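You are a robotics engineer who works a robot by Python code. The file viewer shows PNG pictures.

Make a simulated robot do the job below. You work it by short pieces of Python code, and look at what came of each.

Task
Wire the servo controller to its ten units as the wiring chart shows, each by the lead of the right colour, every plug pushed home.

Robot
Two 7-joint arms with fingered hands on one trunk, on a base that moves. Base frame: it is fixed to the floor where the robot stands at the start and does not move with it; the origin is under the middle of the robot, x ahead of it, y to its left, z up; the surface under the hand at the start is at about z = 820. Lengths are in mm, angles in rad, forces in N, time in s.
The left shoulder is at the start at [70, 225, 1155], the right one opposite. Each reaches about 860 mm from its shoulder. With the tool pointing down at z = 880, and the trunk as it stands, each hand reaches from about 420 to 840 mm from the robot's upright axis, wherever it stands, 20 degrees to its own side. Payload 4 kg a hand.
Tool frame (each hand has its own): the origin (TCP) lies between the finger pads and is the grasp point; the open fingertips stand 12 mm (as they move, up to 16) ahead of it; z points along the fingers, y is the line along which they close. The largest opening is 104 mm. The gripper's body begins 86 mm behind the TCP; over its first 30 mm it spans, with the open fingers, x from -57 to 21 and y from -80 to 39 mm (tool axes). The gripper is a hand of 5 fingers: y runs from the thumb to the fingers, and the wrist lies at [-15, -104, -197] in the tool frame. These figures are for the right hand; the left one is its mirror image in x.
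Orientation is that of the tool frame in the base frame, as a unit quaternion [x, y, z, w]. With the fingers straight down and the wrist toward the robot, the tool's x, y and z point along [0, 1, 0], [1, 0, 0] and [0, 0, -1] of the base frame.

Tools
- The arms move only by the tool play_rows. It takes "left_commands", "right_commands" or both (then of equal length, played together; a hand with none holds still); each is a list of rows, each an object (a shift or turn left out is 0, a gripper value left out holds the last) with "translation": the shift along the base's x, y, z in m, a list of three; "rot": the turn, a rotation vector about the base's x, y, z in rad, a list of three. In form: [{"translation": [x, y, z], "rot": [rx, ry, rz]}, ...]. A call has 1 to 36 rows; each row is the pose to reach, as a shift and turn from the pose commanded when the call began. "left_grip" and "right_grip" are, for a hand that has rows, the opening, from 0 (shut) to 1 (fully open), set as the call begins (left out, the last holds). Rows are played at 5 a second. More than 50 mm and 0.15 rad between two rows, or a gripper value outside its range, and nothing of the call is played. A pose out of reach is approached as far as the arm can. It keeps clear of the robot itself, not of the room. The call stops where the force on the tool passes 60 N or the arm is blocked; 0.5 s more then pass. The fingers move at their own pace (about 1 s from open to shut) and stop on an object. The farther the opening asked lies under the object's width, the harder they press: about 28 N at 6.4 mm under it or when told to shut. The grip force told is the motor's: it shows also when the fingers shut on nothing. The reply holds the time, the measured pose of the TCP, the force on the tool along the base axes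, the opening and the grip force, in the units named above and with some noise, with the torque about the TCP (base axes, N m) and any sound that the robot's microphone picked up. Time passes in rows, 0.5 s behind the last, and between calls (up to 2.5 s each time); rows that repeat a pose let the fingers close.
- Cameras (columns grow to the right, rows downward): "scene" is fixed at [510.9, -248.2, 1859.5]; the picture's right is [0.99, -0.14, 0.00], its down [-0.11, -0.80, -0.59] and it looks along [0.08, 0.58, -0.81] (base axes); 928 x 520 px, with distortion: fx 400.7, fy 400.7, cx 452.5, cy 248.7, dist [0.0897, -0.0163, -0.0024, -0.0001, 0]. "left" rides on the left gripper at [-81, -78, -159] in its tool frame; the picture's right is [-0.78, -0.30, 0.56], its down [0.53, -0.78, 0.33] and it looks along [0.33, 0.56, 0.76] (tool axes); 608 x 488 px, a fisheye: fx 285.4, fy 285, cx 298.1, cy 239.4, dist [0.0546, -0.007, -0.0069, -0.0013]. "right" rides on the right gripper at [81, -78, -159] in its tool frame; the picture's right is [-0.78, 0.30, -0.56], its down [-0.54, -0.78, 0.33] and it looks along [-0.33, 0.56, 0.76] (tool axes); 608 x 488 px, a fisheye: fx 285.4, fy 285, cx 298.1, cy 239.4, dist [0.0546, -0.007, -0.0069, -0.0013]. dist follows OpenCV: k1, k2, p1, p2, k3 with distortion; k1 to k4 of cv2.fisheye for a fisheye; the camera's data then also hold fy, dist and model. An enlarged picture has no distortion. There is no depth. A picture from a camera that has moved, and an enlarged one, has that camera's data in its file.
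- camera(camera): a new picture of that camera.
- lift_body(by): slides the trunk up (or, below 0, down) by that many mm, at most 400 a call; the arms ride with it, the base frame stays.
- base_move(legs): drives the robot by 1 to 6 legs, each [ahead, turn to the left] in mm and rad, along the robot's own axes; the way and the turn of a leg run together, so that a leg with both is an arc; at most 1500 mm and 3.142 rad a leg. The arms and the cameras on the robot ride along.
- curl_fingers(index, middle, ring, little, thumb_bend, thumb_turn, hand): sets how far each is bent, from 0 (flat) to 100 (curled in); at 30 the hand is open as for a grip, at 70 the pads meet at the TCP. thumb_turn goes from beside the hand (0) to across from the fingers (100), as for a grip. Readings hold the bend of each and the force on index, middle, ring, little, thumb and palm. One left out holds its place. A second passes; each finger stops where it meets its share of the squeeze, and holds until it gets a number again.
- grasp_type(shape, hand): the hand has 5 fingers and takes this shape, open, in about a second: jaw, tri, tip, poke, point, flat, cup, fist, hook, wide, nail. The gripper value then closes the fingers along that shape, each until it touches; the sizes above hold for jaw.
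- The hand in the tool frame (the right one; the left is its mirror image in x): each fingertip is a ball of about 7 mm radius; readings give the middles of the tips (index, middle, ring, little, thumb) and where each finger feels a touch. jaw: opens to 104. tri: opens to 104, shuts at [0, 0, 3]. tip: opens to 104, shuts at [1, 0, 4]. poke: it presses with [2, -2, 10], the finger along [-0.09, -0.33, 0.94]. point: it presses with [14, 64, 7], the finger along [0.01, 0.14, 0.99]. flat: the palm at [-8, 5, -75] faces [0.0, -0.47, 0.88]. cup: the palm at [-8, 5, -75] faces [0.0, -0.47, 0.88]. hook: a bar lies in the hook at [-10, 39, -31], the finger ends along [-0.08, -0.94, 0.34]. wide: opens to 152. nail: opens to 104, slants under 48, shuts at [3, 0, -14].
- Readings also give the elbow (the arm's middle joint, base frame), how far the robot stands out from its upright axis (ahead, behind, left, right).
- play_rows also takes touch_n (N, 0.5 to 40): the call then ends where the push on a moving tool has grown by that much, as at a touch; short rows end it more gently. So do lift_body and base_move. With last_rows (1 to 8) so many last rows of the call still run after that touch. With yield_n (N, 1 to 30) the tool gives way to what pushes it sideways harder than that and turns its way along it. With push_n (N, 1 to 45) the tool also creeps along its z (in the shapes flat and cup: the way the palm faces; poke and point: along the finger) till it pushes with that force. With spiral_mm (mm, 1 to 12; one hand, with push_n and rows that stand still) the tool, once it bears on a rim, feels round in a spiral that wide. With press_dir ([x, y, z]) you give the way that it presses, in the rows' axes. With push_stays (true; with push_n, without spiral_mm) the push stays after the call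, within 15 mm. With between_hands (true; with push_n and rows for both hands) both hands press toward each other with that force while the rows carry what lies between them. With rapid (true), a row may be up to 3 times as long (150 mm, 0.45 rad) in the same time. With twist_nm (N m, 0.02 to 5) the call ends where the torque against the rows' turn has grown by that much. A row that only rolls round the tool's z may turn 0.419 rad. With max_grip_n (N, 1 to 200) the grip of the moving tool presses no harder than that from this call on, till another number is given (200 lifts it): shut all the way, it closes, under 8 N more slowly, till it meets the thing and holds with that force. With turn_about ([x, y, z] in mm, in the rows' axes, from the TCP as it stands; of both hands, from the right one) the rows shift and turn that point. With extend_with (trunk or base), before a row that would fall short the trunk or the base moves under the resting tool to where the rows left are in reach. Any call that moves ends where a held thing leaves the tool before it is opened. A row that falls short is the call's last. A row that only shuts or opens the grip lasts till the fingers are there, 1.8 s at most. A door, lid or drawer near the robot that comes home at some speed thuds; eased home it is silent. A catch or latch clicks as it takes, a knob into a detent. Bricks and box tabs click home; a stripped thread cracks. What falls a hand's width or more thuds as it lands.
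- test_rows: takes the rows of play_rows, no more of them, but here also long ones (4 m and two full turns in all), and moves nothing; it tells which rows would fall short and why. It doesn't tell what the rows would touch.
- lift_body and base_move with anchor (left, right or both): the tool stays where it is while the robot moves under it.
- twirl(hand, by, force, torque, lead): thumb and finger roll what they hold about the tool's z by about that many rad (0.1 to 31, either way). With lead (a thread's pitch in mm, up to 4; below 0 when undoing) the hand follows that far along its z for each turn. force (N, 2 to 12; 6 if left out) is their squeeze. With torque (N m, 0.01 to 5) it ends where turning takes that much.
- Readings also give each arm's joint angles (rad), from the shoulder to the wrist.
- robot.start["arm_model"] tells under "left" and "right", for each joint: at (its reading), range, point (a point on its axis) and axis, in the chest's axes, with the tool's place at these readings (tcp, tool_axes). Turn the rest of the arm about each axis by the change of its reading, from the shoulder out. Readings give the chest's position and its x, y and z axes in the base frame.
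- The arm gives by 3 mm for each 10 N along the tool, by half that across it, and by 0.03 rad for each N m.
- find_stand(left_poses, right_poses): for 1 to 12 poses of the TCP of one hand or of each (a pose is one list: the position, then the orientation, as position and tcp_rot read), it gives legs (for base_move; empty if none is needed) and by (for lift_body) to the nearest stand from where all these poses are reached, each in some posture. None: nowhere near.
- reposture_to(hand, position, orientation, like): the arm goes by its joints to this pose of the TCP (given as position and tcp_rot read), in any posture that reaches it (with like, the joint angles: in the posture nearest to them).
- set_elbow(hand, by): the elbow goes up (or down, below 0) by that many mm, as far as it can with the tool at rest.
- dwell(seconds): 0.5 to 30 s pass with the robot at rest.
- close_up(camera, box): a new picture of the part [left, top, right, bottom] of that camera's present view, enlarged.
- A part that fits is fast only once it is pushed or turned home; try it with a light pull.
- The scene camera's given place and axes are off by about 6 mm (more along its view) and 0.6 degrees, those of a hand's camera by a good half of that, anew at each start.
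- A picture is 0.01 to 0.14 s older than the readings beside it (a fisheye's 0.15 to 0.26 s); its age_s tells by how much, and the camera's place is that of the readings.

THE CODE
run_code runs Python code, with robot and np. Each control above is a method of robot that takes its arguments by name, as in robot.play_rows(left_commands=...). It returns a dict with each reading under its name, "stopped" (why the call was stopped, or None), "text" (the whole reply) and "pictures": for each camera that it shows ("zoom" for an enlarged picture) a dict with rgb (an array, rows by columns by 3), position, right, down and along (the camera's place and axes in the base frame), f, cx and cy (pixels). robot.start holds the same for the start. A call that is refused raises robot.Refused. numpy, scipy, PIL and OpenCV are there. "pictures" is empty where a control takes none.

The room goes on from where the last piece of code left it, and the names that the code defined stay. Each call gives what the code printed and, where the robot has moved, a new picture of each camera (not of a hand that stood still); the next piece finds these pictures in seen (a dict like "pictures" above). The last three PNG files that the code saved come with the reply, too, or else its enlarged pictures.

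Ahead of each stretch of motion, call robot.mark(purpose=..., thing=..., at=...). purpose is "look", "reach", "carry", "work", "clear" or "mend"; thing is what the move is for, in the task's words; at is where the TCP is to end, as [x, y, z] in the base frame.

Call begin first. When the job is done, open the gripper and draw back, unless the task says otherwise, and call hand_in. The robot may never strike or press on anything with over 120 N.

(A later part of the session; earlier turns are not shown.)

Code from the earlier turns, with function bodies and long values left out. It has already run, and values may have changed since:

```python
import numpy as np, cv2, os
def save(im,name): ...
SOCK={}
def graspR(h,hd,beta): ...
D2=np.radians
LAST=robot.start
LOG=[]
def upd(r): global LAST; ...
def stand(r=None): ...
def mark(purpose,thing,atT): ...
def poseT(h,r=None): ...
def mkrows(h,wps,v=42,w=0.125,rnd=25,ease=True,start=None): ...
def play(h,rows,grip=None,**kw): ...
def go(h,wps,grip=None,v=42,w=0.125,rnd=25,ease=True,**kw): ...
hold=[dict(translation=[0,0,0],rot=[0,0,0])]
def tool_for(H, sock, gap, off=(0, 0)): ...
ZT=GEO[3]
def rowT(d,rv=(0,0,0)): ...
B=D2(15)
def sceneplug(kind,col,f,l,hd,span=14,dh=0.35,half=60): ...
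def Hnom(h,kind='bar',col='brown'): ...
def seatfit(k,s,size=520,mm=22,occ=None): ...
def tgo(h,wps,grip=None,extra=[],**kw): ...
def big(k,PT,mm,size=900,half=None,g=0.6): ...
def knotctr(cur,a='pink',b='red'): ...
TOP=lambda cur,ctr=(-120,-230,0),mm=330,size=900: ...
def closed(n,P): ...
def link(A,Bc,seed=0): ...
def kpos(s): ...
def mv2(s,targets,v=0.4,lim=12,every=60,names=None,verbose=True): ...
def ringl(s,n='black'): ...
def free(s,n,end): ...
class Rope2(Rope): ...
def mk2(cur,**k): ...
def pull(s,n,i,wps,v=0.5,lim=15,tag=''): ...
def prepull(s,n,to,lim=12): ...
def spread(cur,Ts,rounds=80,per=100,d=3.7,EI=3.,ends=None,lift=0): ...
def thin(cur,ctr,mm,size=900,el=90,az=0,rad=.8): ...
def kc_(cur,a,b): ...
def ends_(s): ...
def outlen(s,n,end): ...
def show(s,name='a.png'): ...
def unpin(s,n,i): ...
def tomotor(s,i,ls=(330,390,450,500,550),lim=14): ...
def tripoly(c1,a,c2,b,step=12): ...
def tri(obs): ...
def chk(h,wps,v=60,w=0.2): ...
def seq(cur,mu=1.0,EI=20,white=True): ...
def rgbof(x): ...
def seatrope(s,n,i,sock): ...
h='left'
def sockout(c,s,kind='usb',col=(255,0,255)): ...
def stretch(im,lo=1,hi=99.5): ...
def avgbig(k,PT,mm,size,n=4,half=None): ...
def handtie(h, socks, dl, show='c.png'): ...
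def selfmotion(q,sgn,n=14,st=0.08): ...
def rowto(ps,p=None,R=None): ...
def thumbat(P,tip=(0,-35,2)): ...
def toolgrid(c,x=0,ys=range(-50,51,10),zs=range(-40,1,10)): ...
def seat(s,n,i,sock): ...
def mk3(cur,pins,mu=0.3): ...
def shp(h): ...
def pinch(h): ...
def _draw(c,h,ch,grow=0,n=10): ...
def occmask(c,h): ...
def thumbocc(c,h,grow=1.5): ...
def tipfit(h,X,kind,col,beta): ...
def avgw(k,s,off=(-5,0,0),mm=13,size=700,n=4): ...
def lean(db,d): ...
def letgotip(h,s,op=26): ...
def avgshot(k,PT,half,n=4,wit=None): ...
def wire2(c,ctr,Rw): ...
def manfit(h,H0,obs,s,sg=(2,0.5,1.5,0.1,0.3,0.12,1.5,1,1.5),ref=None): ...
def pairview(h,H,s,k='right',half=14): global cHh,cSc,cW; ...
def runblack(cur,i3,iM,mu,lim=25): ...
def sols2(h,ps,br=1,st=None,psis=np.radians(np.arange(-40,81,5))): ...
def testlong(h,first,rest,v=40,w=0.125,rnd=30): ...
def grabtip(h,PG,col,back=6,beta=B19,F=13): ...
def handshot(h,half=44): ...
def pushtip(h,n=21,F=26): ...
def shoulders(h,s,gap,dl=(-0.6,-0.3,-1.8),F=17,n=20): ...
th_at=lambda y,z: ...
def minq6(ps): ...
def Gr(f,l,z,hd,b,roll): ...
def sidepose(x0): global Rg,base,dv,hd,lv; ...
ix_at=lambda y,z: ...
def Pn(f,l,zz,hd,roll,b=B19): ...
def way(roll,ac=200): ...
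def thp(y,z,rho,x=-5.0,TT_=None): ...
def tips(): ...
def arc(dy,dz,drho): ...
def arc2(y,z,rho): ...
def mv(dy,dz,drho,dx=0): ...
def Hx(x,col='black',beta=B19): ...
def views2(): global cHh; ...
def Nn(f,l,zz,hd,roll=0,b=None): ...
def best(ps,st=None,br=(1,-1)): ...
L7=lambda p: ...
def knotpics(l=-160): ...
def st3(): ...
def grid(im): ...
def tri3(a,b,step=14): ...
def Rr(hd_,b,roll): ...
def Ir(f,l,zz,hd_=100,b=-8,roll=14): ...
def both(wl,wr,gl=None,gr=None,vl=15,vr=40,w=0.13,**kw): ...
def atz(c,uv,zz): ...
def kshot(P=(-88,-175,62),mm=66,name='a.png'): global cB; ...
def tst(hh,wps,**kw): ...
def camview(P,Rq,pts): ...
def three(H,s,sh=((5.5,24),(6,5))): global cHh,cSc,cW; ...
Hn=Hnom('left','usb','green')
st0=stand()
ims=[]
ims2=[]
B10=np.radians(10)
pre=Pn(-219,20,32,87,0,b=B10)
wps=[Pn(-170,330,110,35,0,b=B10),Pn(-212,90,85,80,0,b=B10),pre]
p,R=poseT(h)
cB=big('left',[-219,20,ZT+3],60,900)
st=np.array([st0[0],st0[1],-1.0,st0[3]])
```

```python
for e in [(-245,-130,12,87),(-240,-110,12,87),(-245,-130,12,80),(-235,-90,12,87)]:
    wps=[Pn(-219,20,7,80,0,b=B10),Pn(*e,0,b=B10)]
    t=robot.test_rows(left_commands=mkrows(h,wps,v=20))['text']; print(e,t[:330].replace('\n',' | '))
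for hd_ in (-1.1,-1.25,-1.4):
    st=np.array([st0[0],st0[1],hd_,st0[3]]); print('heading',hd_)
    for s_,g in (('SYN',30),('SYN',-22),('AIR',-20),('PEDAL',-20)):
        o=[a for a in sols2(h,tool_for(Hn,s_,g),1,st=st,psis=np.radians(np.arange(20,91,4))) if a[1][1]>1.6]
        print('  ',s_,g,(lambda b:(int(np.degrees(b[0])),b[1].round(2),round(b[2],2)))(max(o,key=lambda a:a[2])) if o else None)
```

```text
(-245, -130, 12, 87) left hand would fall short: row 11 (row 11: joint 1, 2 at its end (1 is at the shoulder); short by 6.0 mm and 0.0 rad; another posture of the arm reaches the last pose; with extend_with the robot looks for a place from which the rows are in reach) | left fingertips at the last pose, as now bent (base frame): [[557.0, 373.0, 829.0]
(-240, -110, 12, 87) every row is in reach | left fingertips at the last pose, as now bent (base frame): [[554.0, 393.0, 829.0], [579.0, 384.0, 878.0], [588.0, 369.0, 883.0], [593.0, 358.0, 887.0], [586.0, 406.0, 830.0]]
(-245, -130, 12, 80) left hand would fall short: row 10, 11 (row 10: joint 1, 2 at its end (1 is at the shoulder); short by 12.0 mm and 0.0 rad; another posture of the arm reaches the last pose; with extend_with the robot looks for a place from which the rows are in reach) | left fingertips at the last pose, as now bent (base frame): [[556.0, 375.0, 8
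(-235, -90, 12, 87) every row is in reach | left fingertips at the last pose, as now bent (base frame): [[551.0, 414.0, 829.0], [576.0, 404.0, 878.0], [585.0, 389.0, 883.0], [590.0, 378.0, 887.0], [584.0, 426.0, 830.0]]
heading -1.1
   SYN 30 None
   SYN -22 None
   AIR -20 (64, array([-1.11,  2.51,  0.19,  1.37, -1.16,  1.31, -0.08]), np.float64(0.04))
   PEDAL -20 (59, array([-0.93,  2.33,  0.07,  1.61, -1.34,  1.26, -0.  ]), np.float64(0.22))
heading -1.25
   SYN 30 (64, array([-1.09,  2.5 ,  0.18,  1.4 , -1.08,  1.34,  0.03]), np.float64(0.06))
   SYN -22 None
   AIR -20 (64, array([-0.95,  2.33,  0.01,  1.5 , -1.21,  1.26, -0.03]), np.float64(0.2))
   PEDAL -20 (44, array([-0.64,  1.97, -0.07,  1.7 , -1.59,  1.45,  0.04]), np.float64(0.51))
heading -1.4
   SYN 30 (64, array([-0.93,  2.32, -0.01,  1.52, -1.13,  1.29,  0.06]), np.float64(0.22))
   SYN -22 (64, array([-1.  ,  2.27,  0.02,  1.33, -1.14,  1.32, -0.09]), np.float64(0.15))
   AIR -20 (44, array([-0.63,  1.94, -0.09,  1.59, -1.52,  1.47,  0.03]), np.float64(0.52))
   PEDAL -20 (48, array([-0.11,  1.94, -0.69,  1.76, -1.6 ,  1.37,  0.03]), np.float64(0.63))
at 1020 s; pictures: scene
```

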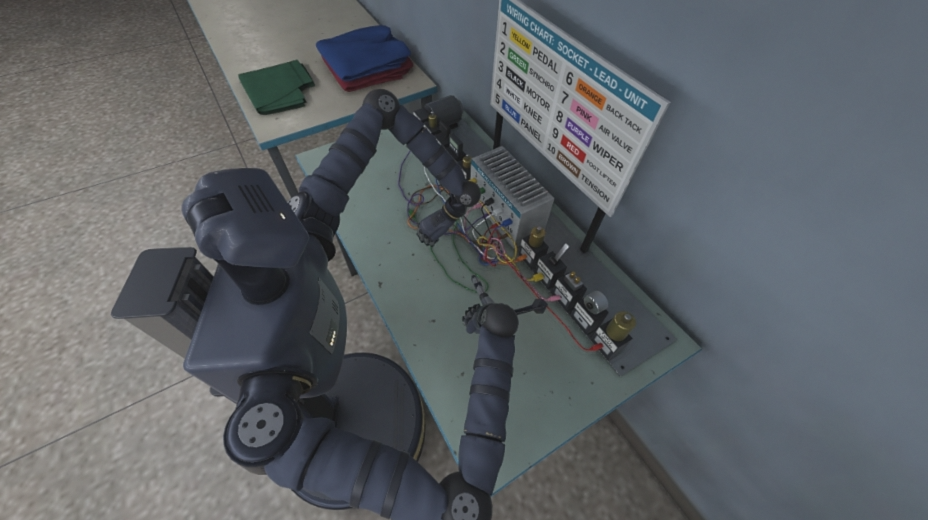

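```python
def bestR(hh,ps,st,br=1,flip=False):
    o=[a for a in sols2(hh,ps,br,st=st,psis=np.radians(np.arange(-20,76,5))) if (a[1][1]>1.6)==flip]
    if not o: return 'none'
    b=max(o,key=lambda a:a[2]); return 'psi %d q %s mg %.2f'%(np.degrees(b[0]),b[1].round(2),b[2])
def NnR(f,l,zz,hd,b=None):
    Rq=graspR('right',D2(hd),B if b is None else b); return np.array([f,l,ZT+zz])-Rq@np.array([4,0,-14.]),Rq
HnR=Hnom('right','usb','green')
for hd_ in (-0.15,0,0.15,0.3):
    st=np.array([st0[0],st0[1],hd_,st0[3]]); print('heading',hd_)
    for nm,ps in [('G2 l30',NnR(-228,30,9,90)),('G2 l30 hd75',NnR(-228,30,9,75)),('mid',NnR(-200,-200,70,50)),('SYN30',tool_for(HnR,'SYN',30)),('SYN-22',tool_for(HnR,'SYN',-22)),('AIR',tool_for(HnR,'AIR',-20)),('PEDAL',tool_for(HnR,'PEDAL',-20))]:
        print('   ',nm,'+',bestR('right',ps,st,1),'  -',bestR('right',ps,st,-1))
print(LAST['right_joint angles'],robot.start['arm_model']['right']['range'])
# earlier right-hand insertions
for L in LOG:
    if 'snap' in L['text'] and poseT('right',L)[0][0]>-40: print(round(L['clock']),poseT('right',L)[0].round(),L['right_joint angles'],stand(L).round(2),poseT('left',L)[0].round(),L['left_joint angles'])
```

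```text
heading -0.15
    G2 l30 + psi -20 q [ 1.11 -0.26 -1.62  1.42 -2.68  1.34 -1.44] mg 0.15   - psi -20 q [ 1.11 -0.26 -1.62  1.42  0.46 -1.34  1.7 ] mg 0.15
    G2 l30 hd75 + psi -20 q [ 1.1  -0.34 -1.64  1.35 -2.71  1.52 -1.21] mg 0.06   - psi -20 q [ 1.1  -0.34 -1.64  1.35  0.43 -1.52  1.93] mg 0.06
    mid + psi 20 q [ 1.7   0.1  -1.97  1.89 -2.19  1.49 -0.59] mg 0.50   - psi 14 q [ 1.64  0.13 -1.91  1.89  0.9  -1.55  2.51] mg 0.45
    SYN30 + psi 25 q [ 1.62  0.26 -2.07  1.22 -1.96  1.49 -0.56] mg 0.50   - psi 20 q [ 1.58  0.28 -1.98  1.22  1.11 -1.54  2.56] mg 0.44
    SYN-22 + psi 20 q [ 1.53  0.13 -1.96  0.86 -2.01  1.46 -0.77] mg 0.53   - psi 20 q [ 1.53  0.13 -1.96  0.86  1.13 -1.46  2.37] mg 0.53
    AIR + psi 0 q [ 1.39 -0.03 -1.65  0.74 -2.3   1.63 -0.8 ] mg 0.37   - psi 0 q [ 1.39 -0.03 -1.65  0.74  0.85 -1.63  2.34] mg 0.37
    PEDAL + psi -5 q [ 1.36 -0.33 -1.59  0.38 -2.36  1.6  -0.86] mg 0.07   - psi -5 q [ 1.36 -0.33 -1.59  0.38  0.78 -1.6   2.29] mg 0.07
heading 0
    G2 l30 + psi -5 q [ 1.28 -0.11 -1.76  1.55 -2.56  1.33 -1.2 ] mg 0.29   - psi -20 q [ 1.11 -0.09 -1.58  1.55  0.44 -1.43  1.78] mg 0.31
    G2 l30 hd75 + psi -10 q [ 1.22 -0.19 -1.72  1.48 -2.59  1.54 -1.03] mg 0.21   - psi -20 q [ 1.11 -0.18 -1.61  1.48  0.42 -1.6   2.01] mg 0.22
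    mid + psi 25 q [ 1.78  0.23 -2.07  2.01 -2.16  1.49 -0.45] mg 0.49   - psi 14 q [ 1.65  0.29 -1.94  2.01  0.9  -1.61  2.6 ] mg 0.40
    SYN30 + psi 25 q [ 1.66  0.49 -2.1   1.41 -1.98  1.52 -0.46] mg 0.47   - psi 14 q [ 1.55  0.54 -1.91  1.41  1.03 -1.62  2.62] mg 0.38
    SYN-22 + psi 20 q [ 1.56  0.4  -1.97  1.12 -2.03  1.51 -0.65] mg 0.50   - psi 20 q [ 1.56  0.4  -1.97  1.12  1.11 -1.51  2.49] mg 0.50
    AIR + psi 25 q [ 1.59  0.2  -2.05  1.03 -1.9   1.53 -0.56] mg 0.48   - psi 20 q [ 1.55  0.22 -1.97  1.03  1.16 -1.57  2.56] mg 0.44
    PEDAL + psi 20 q [ 1.52 -0.01 -1.97  0.83 -1.93  1.61 -0.58] mg 0.39   - psi 20 q [ 1.52 -0.01 -1.97  0.83  1.21 -1.61  2.56] mg 0.39
heading 0.15
    G2 l30 + psi 10 q [ 1.46  0.01 -1.93  1.69 -2.45  1.29 -0.95] mg 0.41   - psi -20 q [ 1.09  0.07 -1.55  1.69  0.41 -1.5   1.85] mg 0.48
    G2 l30 hd75 + psi 0 q [ 1.34 -0.05 -1.81  1.61 -2.48  1.55 -0.84] mg 0.35   - psi -10 q [ 1.22 -0.03 -1.69  1.61  0.54 -1.62  2.19] mg 0.37
    mid + psi 20 q [ 1.73  0.44 -2.05  2.14 -2.21  1.6  -0.41] mg 0.37   - psi 14 q [ 1.66  0.47 -1.97  2.14  0.9  -1.66  2.69] mg 0.32
    SYN30 + psi 20 q [ 1.64  0.76 -2.04  1.58 -2.06  1.59 -0.42] mg 0.41   - psi 14 q [ 1.56  0.78 -1.92  1.58  1.02 -1.65  2.69] mg 0.31
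    SYN-22 + psi 20 q [ 1.6   0.66 -2.    1.32 -2.05  1.54 -0.56] mg 0.47   - psi 14 q [ 1.54  0.67 -1.89  1.32  1.02 -1.58  2.55] mg 0.42
    AIR + psi 25 q [ 1.63  0.45 -2.08  1.25 -1.92  1.55 -0.45] mg 0.45   - psi 14 q [ 1.53  0.49 -1.89  1.25  1.08 -1.65  2.64] mg 0.36
    PEDAL + psi 29 q [ 1.64  0.22 -2.14  1.1  -1.78  1.56 -0.42] mg 0.42   - psi 14 q [ 1.52  0.27 -1.89  1.1   1.14 -1.69  2.68] mg 0.32
heading 0.3
    G2 l30 + psi 20 q [ 1.59  0.13 -2.07  1.82 -2.4   1.27 -0.75] mg 0.46   - psi 5 q [ 1.4   0.2  -1.87  1.82  0.62 -1.4   2.22] mg 0.60
    G2 l30 hd75 + psi 10 q [ 1.47  0.08 -1.93  1.75 -2.38  1.53 -0.65] mg 0.48   - psi 10 q [ 1.47  0.08 -1.93  1.75  0.76 -1.53  2.49] mg 0.48
    mid + psi 14 q [ 1.67  0.65 -2.01  2.26 -2.26  1.71 -0.38] mg 0.25   - psi 10 q [ 1.58  0.68 -1.92  2.26  0.84 -1.77  2.71] mg 0.24
    SYN30 + psi 20 q [ 1.69  1.   -2.1   1.72 -2.09  1.61 -0.37] mg 0.40   - psi 10 q [ 1.46  1.04 -1.79  1.72  0.94 -1.72  2.7 ] mg 0.29
    SYN-22 + psi 20 q [ 1.64  0.91 -2.04  1.48 -2.07  1.55 -0.5 ] mg 0.45   - psi 14 q [ 1.55  0.93 -1.91  1.48  1.01 -1.61  2.61] mg 0.39
    AIR + psi 25 q [ 1.68  0.69 -2.13  1.43 -1.94  1.57 -0.37] mg 0.44   - psi 14 q [ 1.55  0.74 -1.9   1.43  1.07 -1.68  2.72] mg 0.28
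    PEDAL + psi 25 q [ 1.64  0.49 -2.09  1.3  -1.86  1.62 -0.32] mg 0.39   - psi 10 q [ 1.48  0.54 -1.79  1.3   1.07 -1.77  2.76] mg 0.23
[1.422, 0.435, -1.429, 1.761, -1.393, 1.176, -0.56] [[-1.15192, 2.96706], [-0.40143, 2.56563], [-2.56563, 2.56563], [0.03491, 2.51327], [-2.86234, 2.86234], [-2.00713, 2.00713], [-3.00197, 3.00197]]
52 [-11. -55. 852.] [1.389, 0.162, -1.599, 0.532, -2.142, 1.801, -0.665] [-740.43   13.68    0.3  1157.7 ] [-548.  593. 1193.] [-0.11, 1.454, 1.075, 1.876, 1.585, -1.897, 0.213]
139 [ -10. -526.  847.] [1.304, 1.134, -1.581, 0.874, -2.204, 1.162, -1.272] [-740.97   13.69    0.3  1155.7 ] [-201.  322.  975.] [1.639, 0.738, -1.742, 1.307, -0.956, 1.211, -1.194]
162 [ -10. -364.  849.] [1.262, 1.005, -1.463, 1.194, -2.349, 1.529, -0.897] [-739.     11.91    0.3  1154.8 ] [-201.  322.  973.] [1.641, 0.74, -1.742, 1.309, -0.956, 1.213, -1.194]
187 [-13.  43. 856.] [1.4, -0.122, -1.623, 0.267, -2.203, 1.7, -0.744] [-738.34   12.72    0.3  1152.4 ] [-202.  321.  974.] [1.644, 0.74, -1.74, 1.309, -0.955, 1.216, -1.19]
at 1020 s; pictures: none, as the robot has not moved
```

```python
mark('reach','green lead',Pn(-218,27,7,84,0,b=B10)[0])
r=go(h,[Pn(-218,27,14,84,0,b=B10),Pn(-218,27,3,84,0,b=B10)],v=4,w=0.04,rnd=3,ease=False,touch_n=3)
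p,R=poseT(h); tp=[(p+R@np.array(t)-[0,0,ZT]).round(1) for t in LAST['left_fingertips']]; print(tp[0],tp[4])
if max(tp[0][2],tp[4][2])<10:
    r=play(h,hold*4,grip=0.0,max_grip_n=10,push_n=2.5)
    p,R=poseT(h); tp=[(p+R@np.array(t)-[0,0,ZT]).round(1) for t in LAST['left_fingertips']]; print(tp[0],tp[4],r['left_finger forces'])
cB=big('left',[-218,27,ZT+3],35,800); cA=big('right',[-218,27,ZT+8],35,800); save(np.hstack([cB['rgb'],cA['rgb']]),'a.png')
```

```text
t1021.6 left at [-220.3   27.1  830.9] F(tab) [ 0.4 -0.1  0.4] open 18.7 grip 12.1 q [-1.02  2.17  0.37  1.82 -0.96  1.36  0.8 ] | stopped: stopped in row 8 (left hand): the force on the tool changed by as much as was asked; the commanded pose now lies on the row's line, as far along as the tool got | left joints allow a turn about the tool's z of: [2.618, -2.967] ; stopped in row 8 (left hand): the force on the tool changed by as much as was asked; the commanded pose now lies on the row's line, as far along as the tool got
[-225.8   29.7   12.2] [-213.8   28.7   12.6]
at 1022 s; pictures: scene, left, a.png
```

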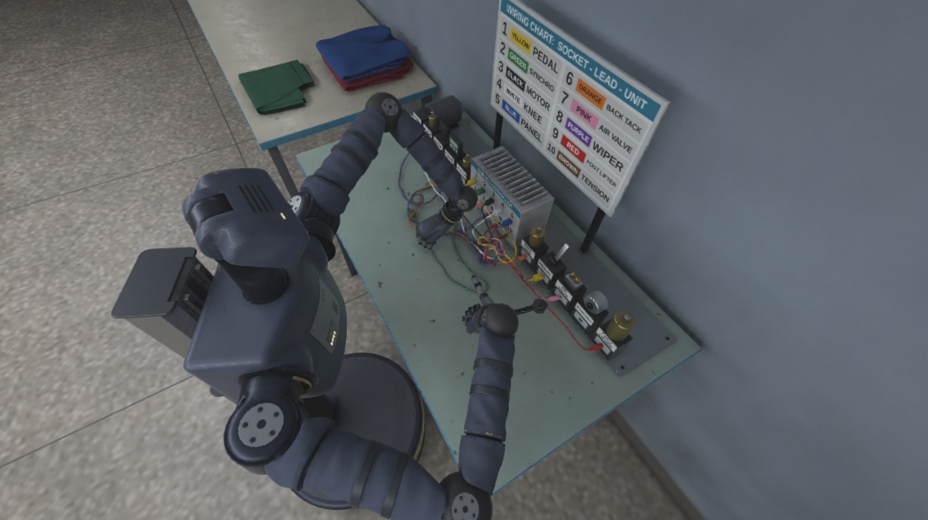

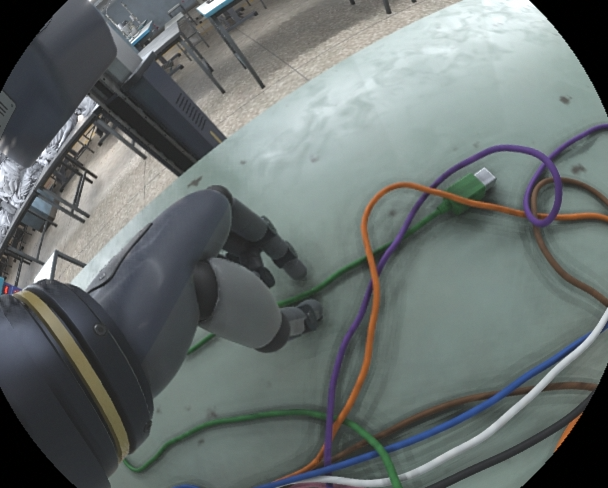

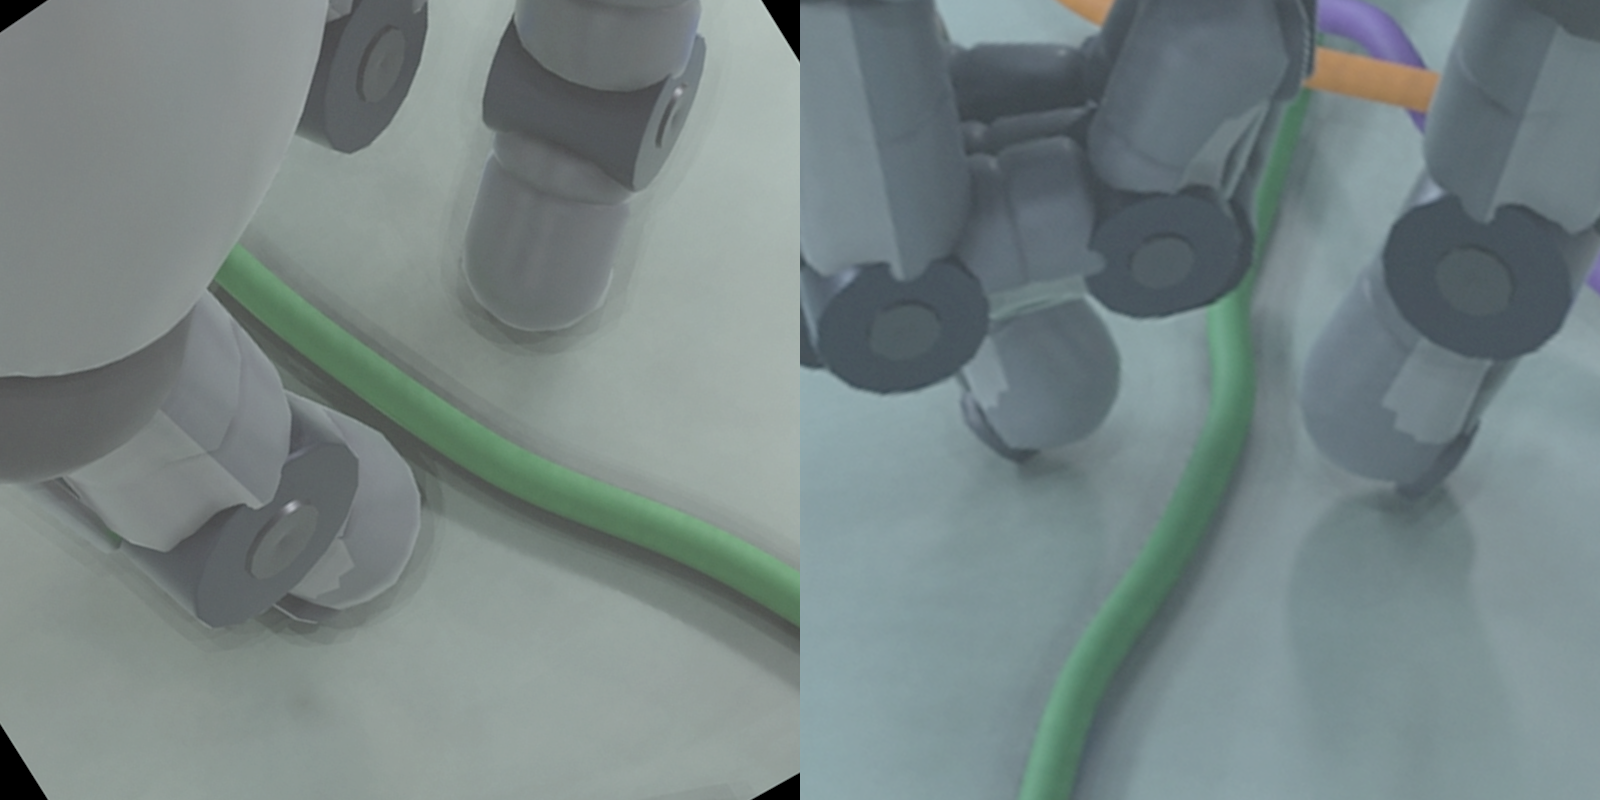

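```python
r=play(h,hold*4,grip=0.0,max_grip_n=10,push_n=2.5)
p,R=poseT(h); tp=[(p+R@np.array(t)-[0,0,ZT]).round(1) for t in LAST['left_fingertips']]; print(tp[0],tp[4],r['left_finger forces'])
cB=big('left',[-218,27,ZT+3],35,800); cA=big('right',[-218,27,ZT+8],35,800); save(np.hstack([cB['rgb'],cA['rgb']]),'a.png')
```

```text
t1024.1 left at [-219.9   28.8  832.3] F(tab) [-0.  -0.1  2.9] open 0.3 grip 9.8 q [-1.01  2.17  0.37  1.82 -0.96  1.36  0.8 ] | stopped: None | left_mean force: [0.23, 0.39, 2.6] ; right_mean force: [0.13, -0.02, 0.12] ; left joints allow a turn about the tool's z of: [2.618, -2.967]
[-223.2   32.1   10.6] [-215.2   29.    11.5] [0.0, 0.0, 0.0, 0.1, 0.0, 0.0]
at 1024 s; pictures: scene, left, a.png
```

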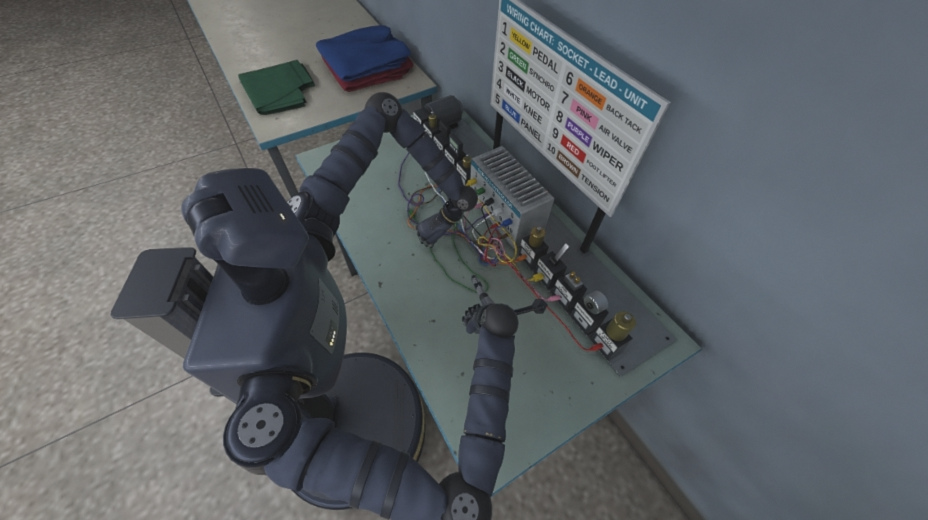

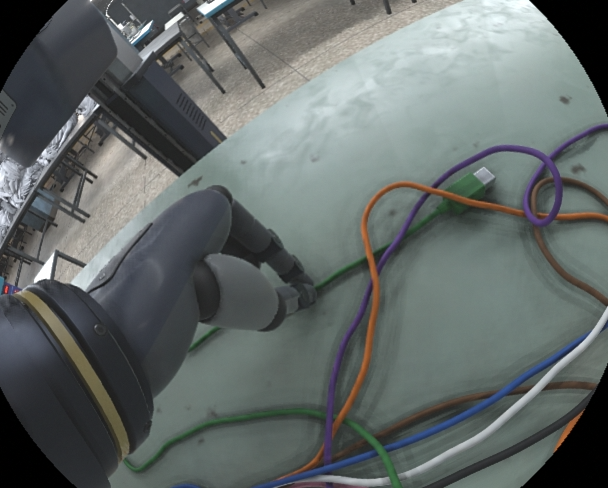

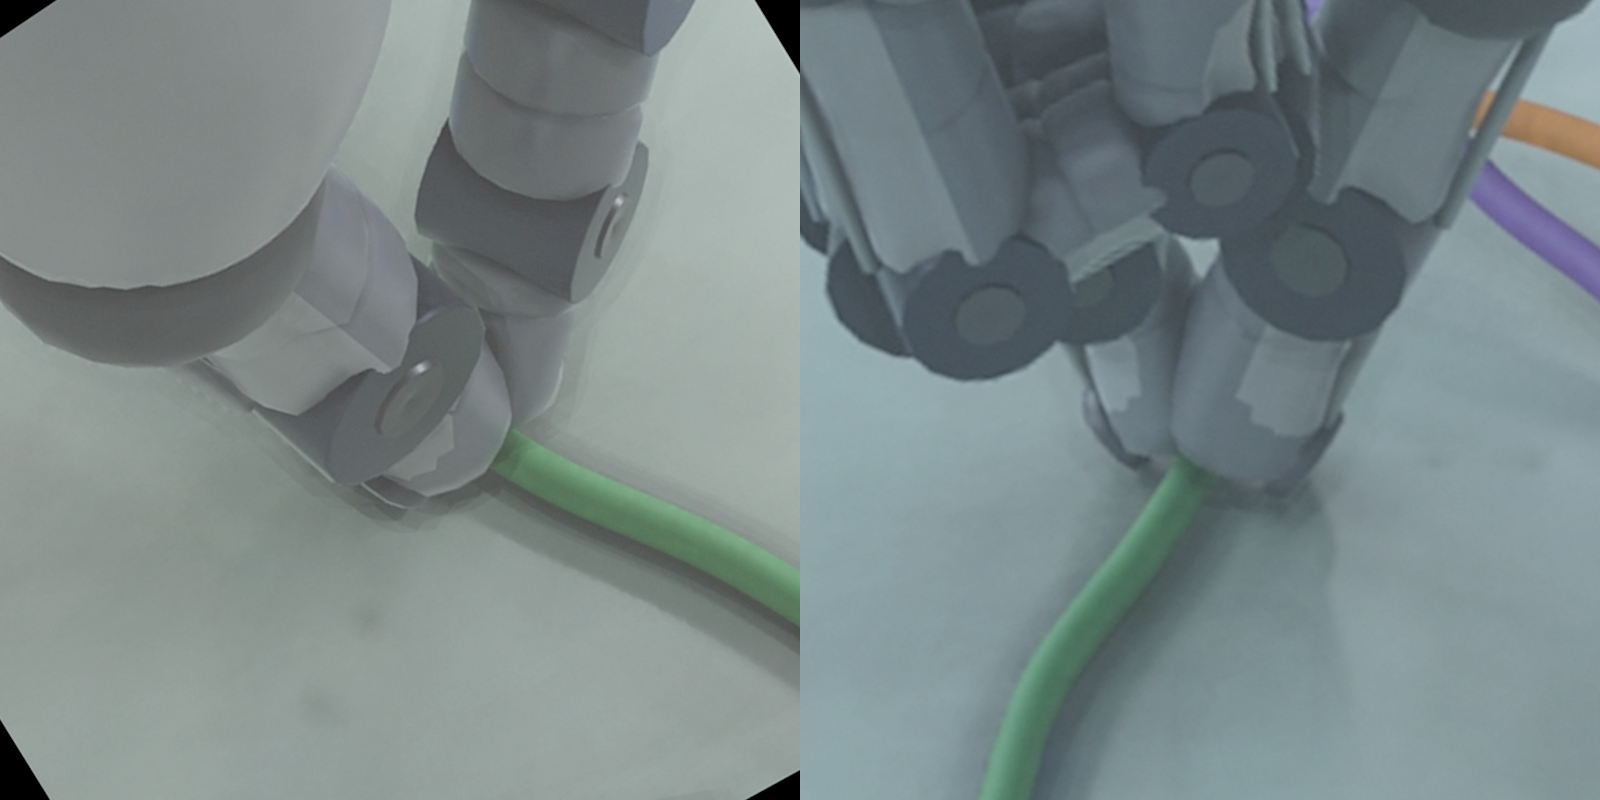

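```python
def g2pos(k='scene'):
    c=avgbig(k,[-212,100,ZT+6],100,900,n=2); return c
cG0=g2pos()
mark('work','green lead: draw it out from under the others',Pn(-238,-105,9,87,0,b=B10)[0])
r=play(h,[rowT([-0.15*d,-d,0]) for d in (0,3,8,14,20)],push_n=5)
print(r['left_finger forces'])
cG1=g2pos(); save(np.hstack([cG0['rgb'],cG1['rgb']]),'b.png')
p,R=poseT(h); cB=big('left',p*[1,1,0]+[0,0,ZT+3],35,800); cA=big('right',p*[1,1,0]+[0,0,ZT+8],35,800); save(np.hstack([cB['rgb'],cA['rgb']]),'a.png')
```

```text
t1025.5 left at [-222.5    9.4  832.1] F(tab) [1.2 4.9 9.9] open 0.3 grip 10.0 q [-1.04  2.22  0.4   1.82 -0.92  1.34  0.83] | stopped: None | left joints allow a turn about the tool's z of: [2.793, -1.92]
[0.0, 0.0, 0.0, 0.0, 0.0, 0.0]
at 1026 s; pictures: scene, left, b.png, a.png
```

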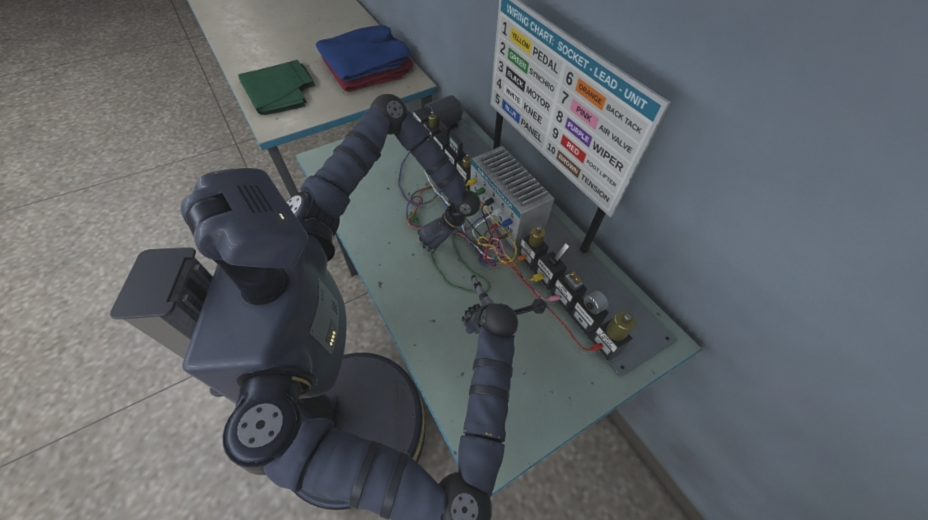

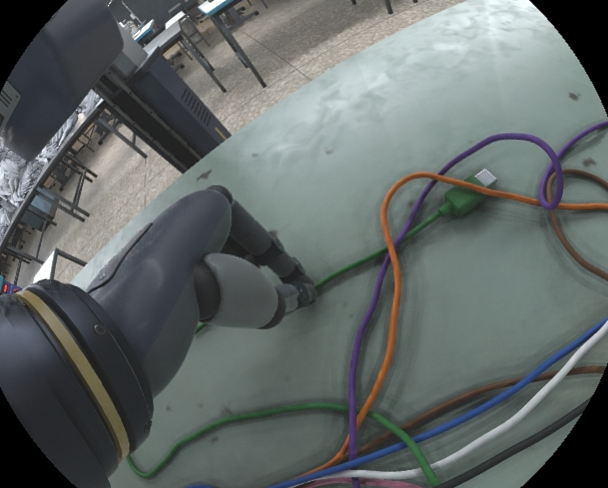

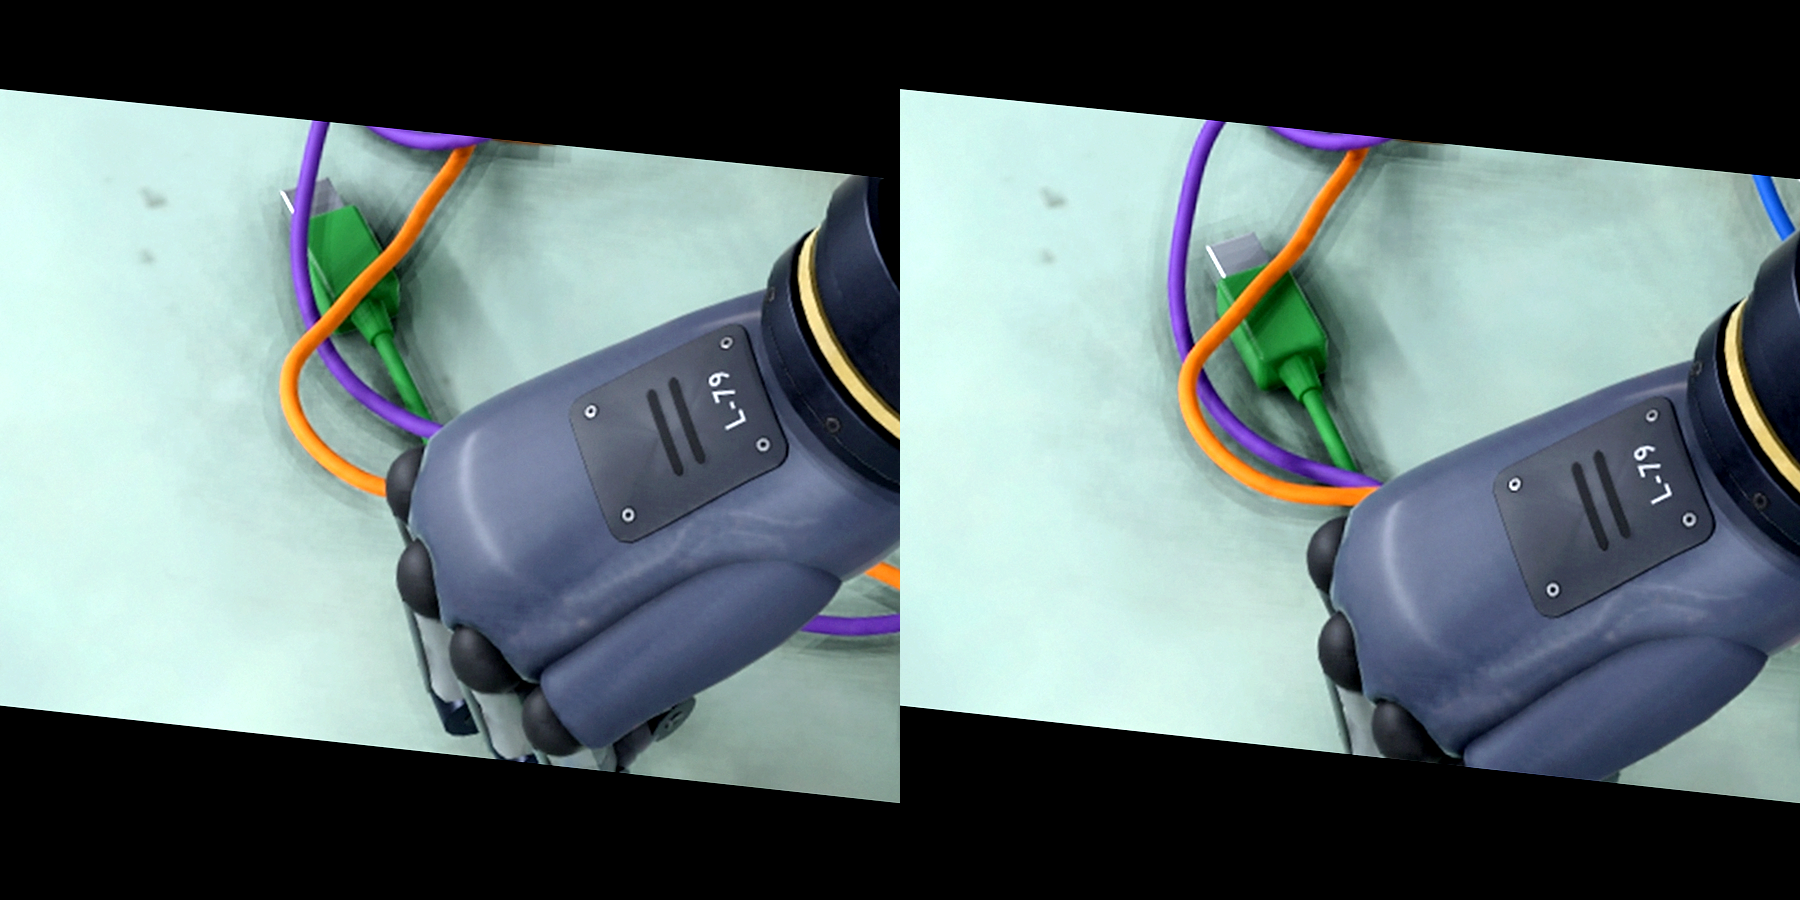

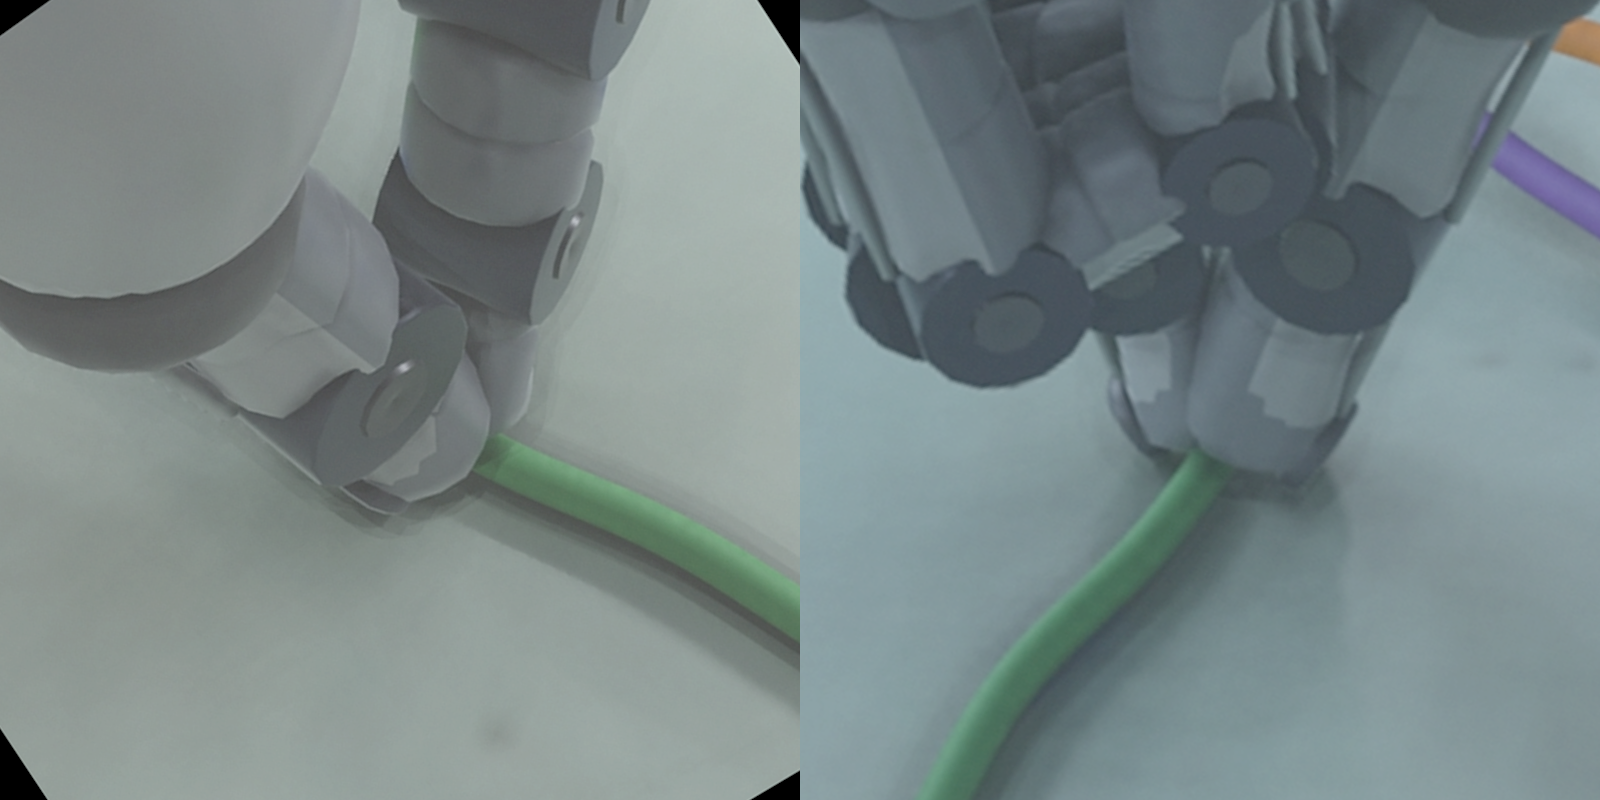

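```python
ds=[3,8,15,22,29,36,43,50,57,64,71,78,85,92,99,106,112,116]
rows=[rowT([-0.12*d,-d,0.8]) for d in ds]
print(robot.test_rows(left_commands=rows)['text'][:200])
r=play(h,rows,push_n=3.5)
cB=avgbig('left',[-222,40,ZT+6],90,1000,n=1); cA=avgbig('scene',[-222,40,ZT+6],120,900,n=2); save(cB['rgb'],'a.png'); save(cA['rgb'],'b.png')
```

```text
every row is in reach
left fingertips at the last pose, as now bent (base frame): [[569.0, 403.0, 826.0], [582.0, 384.0, 885.0], [588.0, 368.0, 889.0], [593.0, 357.0, 892.0], [577.0, 403.0, 827.0]]
t1029.6 left at [-235.6 -106.5  831.6] F(tab) [1.3 2.2 5.8] open 0.3 grip 9.8 q [-1.18  2.51  0.56  1.76 -0.74  1.25  0.96] | stopped: None | left joints allow a turn about the tool's z of: [0.0, -3.316]
at 1030 s; pictures: scene, left, a.png, b.png
```

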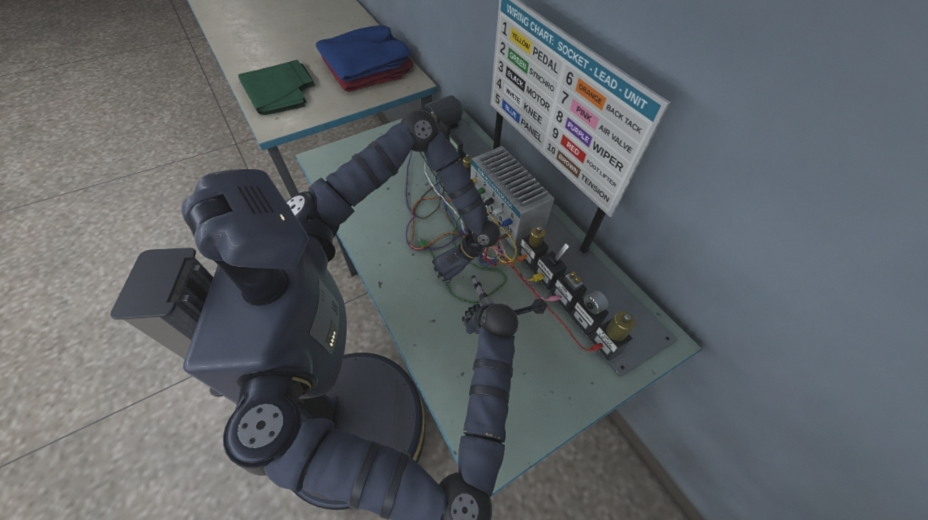

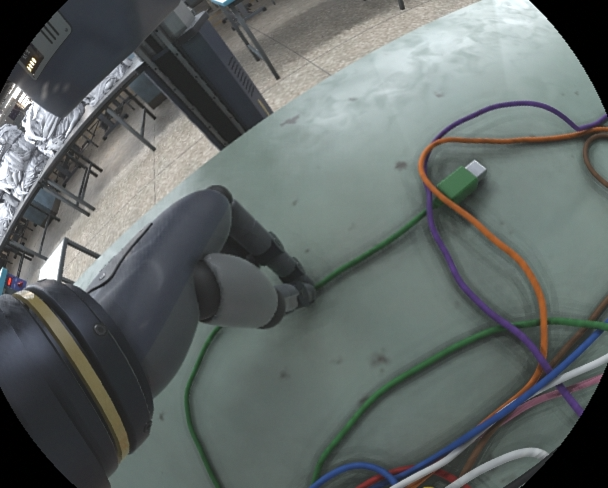

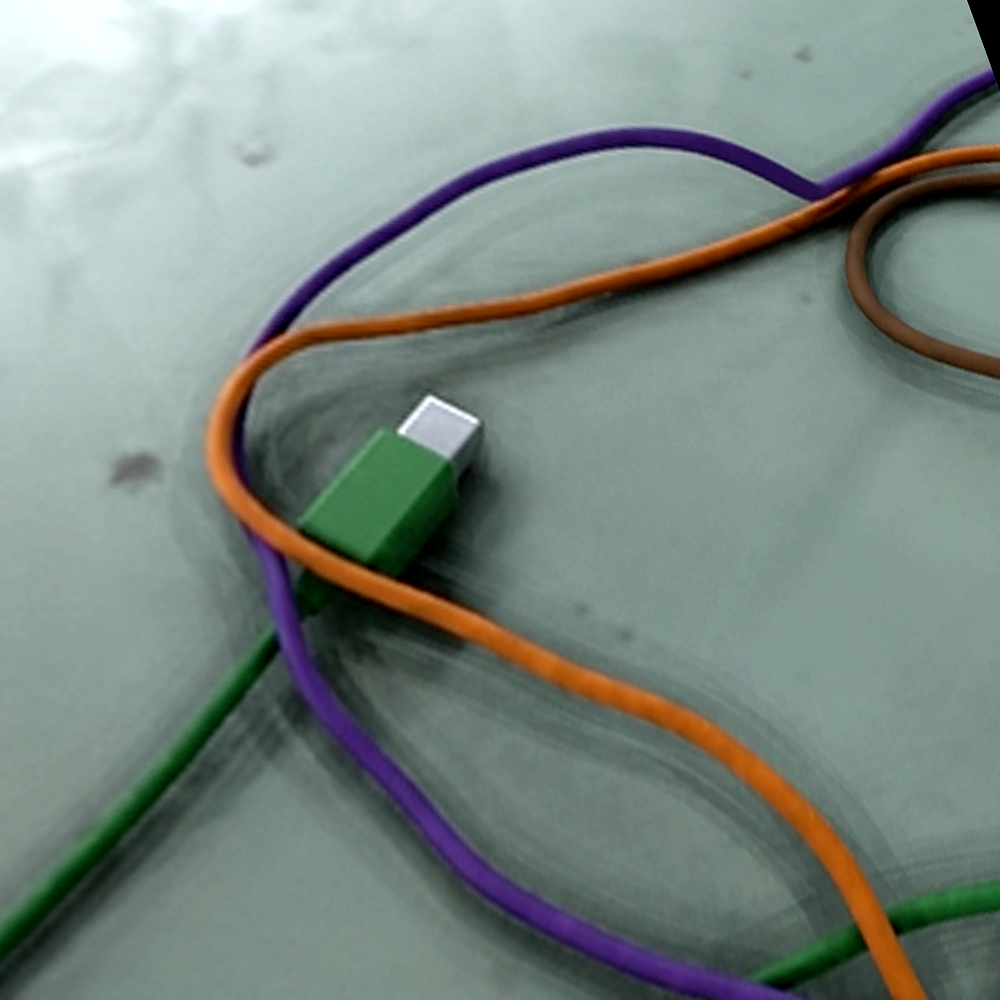

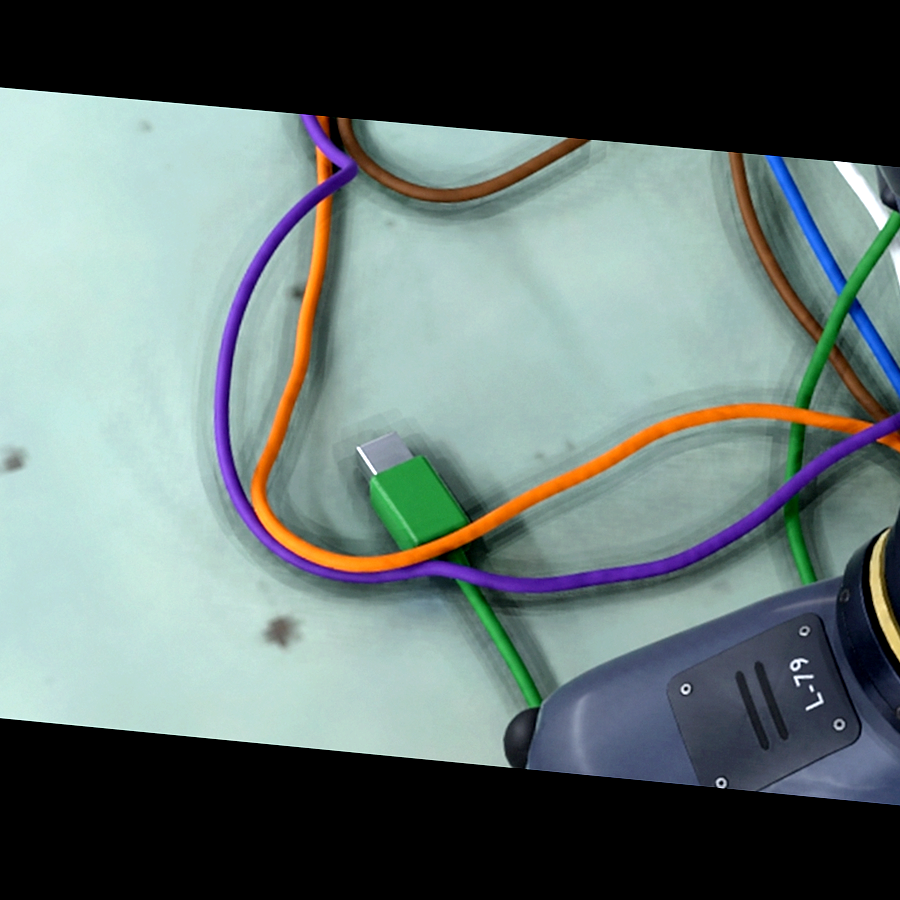

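```python
np.set_printoptions(suppress=True,precision=1)
pu=tri3([(290,215),(245,290),(225,370),(225,450),(250,520),(290,555),(350,577),(430,568),(480,578),(540,585)],[(760,165),(640,137),(520,163),(420,212),(330,272),(265,340),(243,400),(240,470),(255,530),(280,590),(295,660),(340,740),(400,800)],step=35)
orr=tri3([(320,250),(305,350),(280,430),(260,490),(280,535),(340,563),(420,555),(490,520)],[(820,210),(740,247),(560,297),(400,322),(300,335),(240,380),(218,450),(245,505),(310,555),(400,595),(500,640)],step=30)
print(pu); print(orr); np.set_printoptions(precision=3)
x,im=sceneplug('usb','green',-228,30,D2(90)); print(x); save(im,'a.png')
c=avgbig('right',[-240,30,ZT+6],70,900,n=2); save(c['rgb'],'b.png')
```

```text
[[-243.9   27.7   74.8   84.2]
 [-249.3   30.7   65.    81.9]
 [-254.4   33.2   55.1   78.5]
 [-259.    35.1   45.4   74.1]
 [-263.1   36.5   35.9   68.8]
 [-266.9   37.4   26.8   62.9]
 [-270.1   37.8   18.1   56.3]
 [-272.8   37.5   10.1   49.1]
 [-274.6   36.5    3.2   41.2]
 [-275.5   34.5   -2.4   32.7]
 [-274.8   31.3   -5.5   23.9]
 [-272.1   26.8   -5.3   15.4]
 [-268.3   21.7   -3.     7.4]
 [-262.8   16.3   -0.7    2.9]
 [-256.2   11.2    4.2    0.3]
 [-249.4    6.3   10.1    1.5]
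 [-242.9    1.5   15.2    4.3]
 [-237.4   -3.4   18.1    9. ]
 [-232.8   -8.7   23.1   15.8]
 [-227.5  -14.    30.2   20.9]]
[[-245.7   25.    75.1   64.1]
 [-248.5   25.1   68.5   58.3]
 [-251.4   25.3   61.8   52.6]
 [-254.5   25.7   54.9   47.1]
 [-257.9   26.3   47.9   41.7]
 [-261.5   27.1   40.6   36.7]
 [-265.4   28.1   33.1   31.9]
 [-269.5   29.4   25.4   27.5]
 [-273.6   30.5   17.8   22.7]
 [-276.    29.9   11.8   16.3]
 [-275.5   27.     9.3    8.7]
 [-272.5   21.9    9.1    4.3]
 [-268.    16.7   10.6    0.7]
 [-262.6   11.9   13.5    2. ]
 [-256.7    7.7   17.3    3.8]
 [-250.5    4.    21.8    5. ]
 [-244.3    0.8   26.8    5.6]
 [-238.2   -2.1   32.4    5.6]
 [-232.4   -4.8   38.9    5.2]]
green score 0.90 [-238.1   24.5  824.6] hd 93.7 pitch 0.3 roll -2.0
[-238.063   24.536  824.563    1.636    0.004   -0.035]
at 1030 s; pictures: a.png, b.png
```

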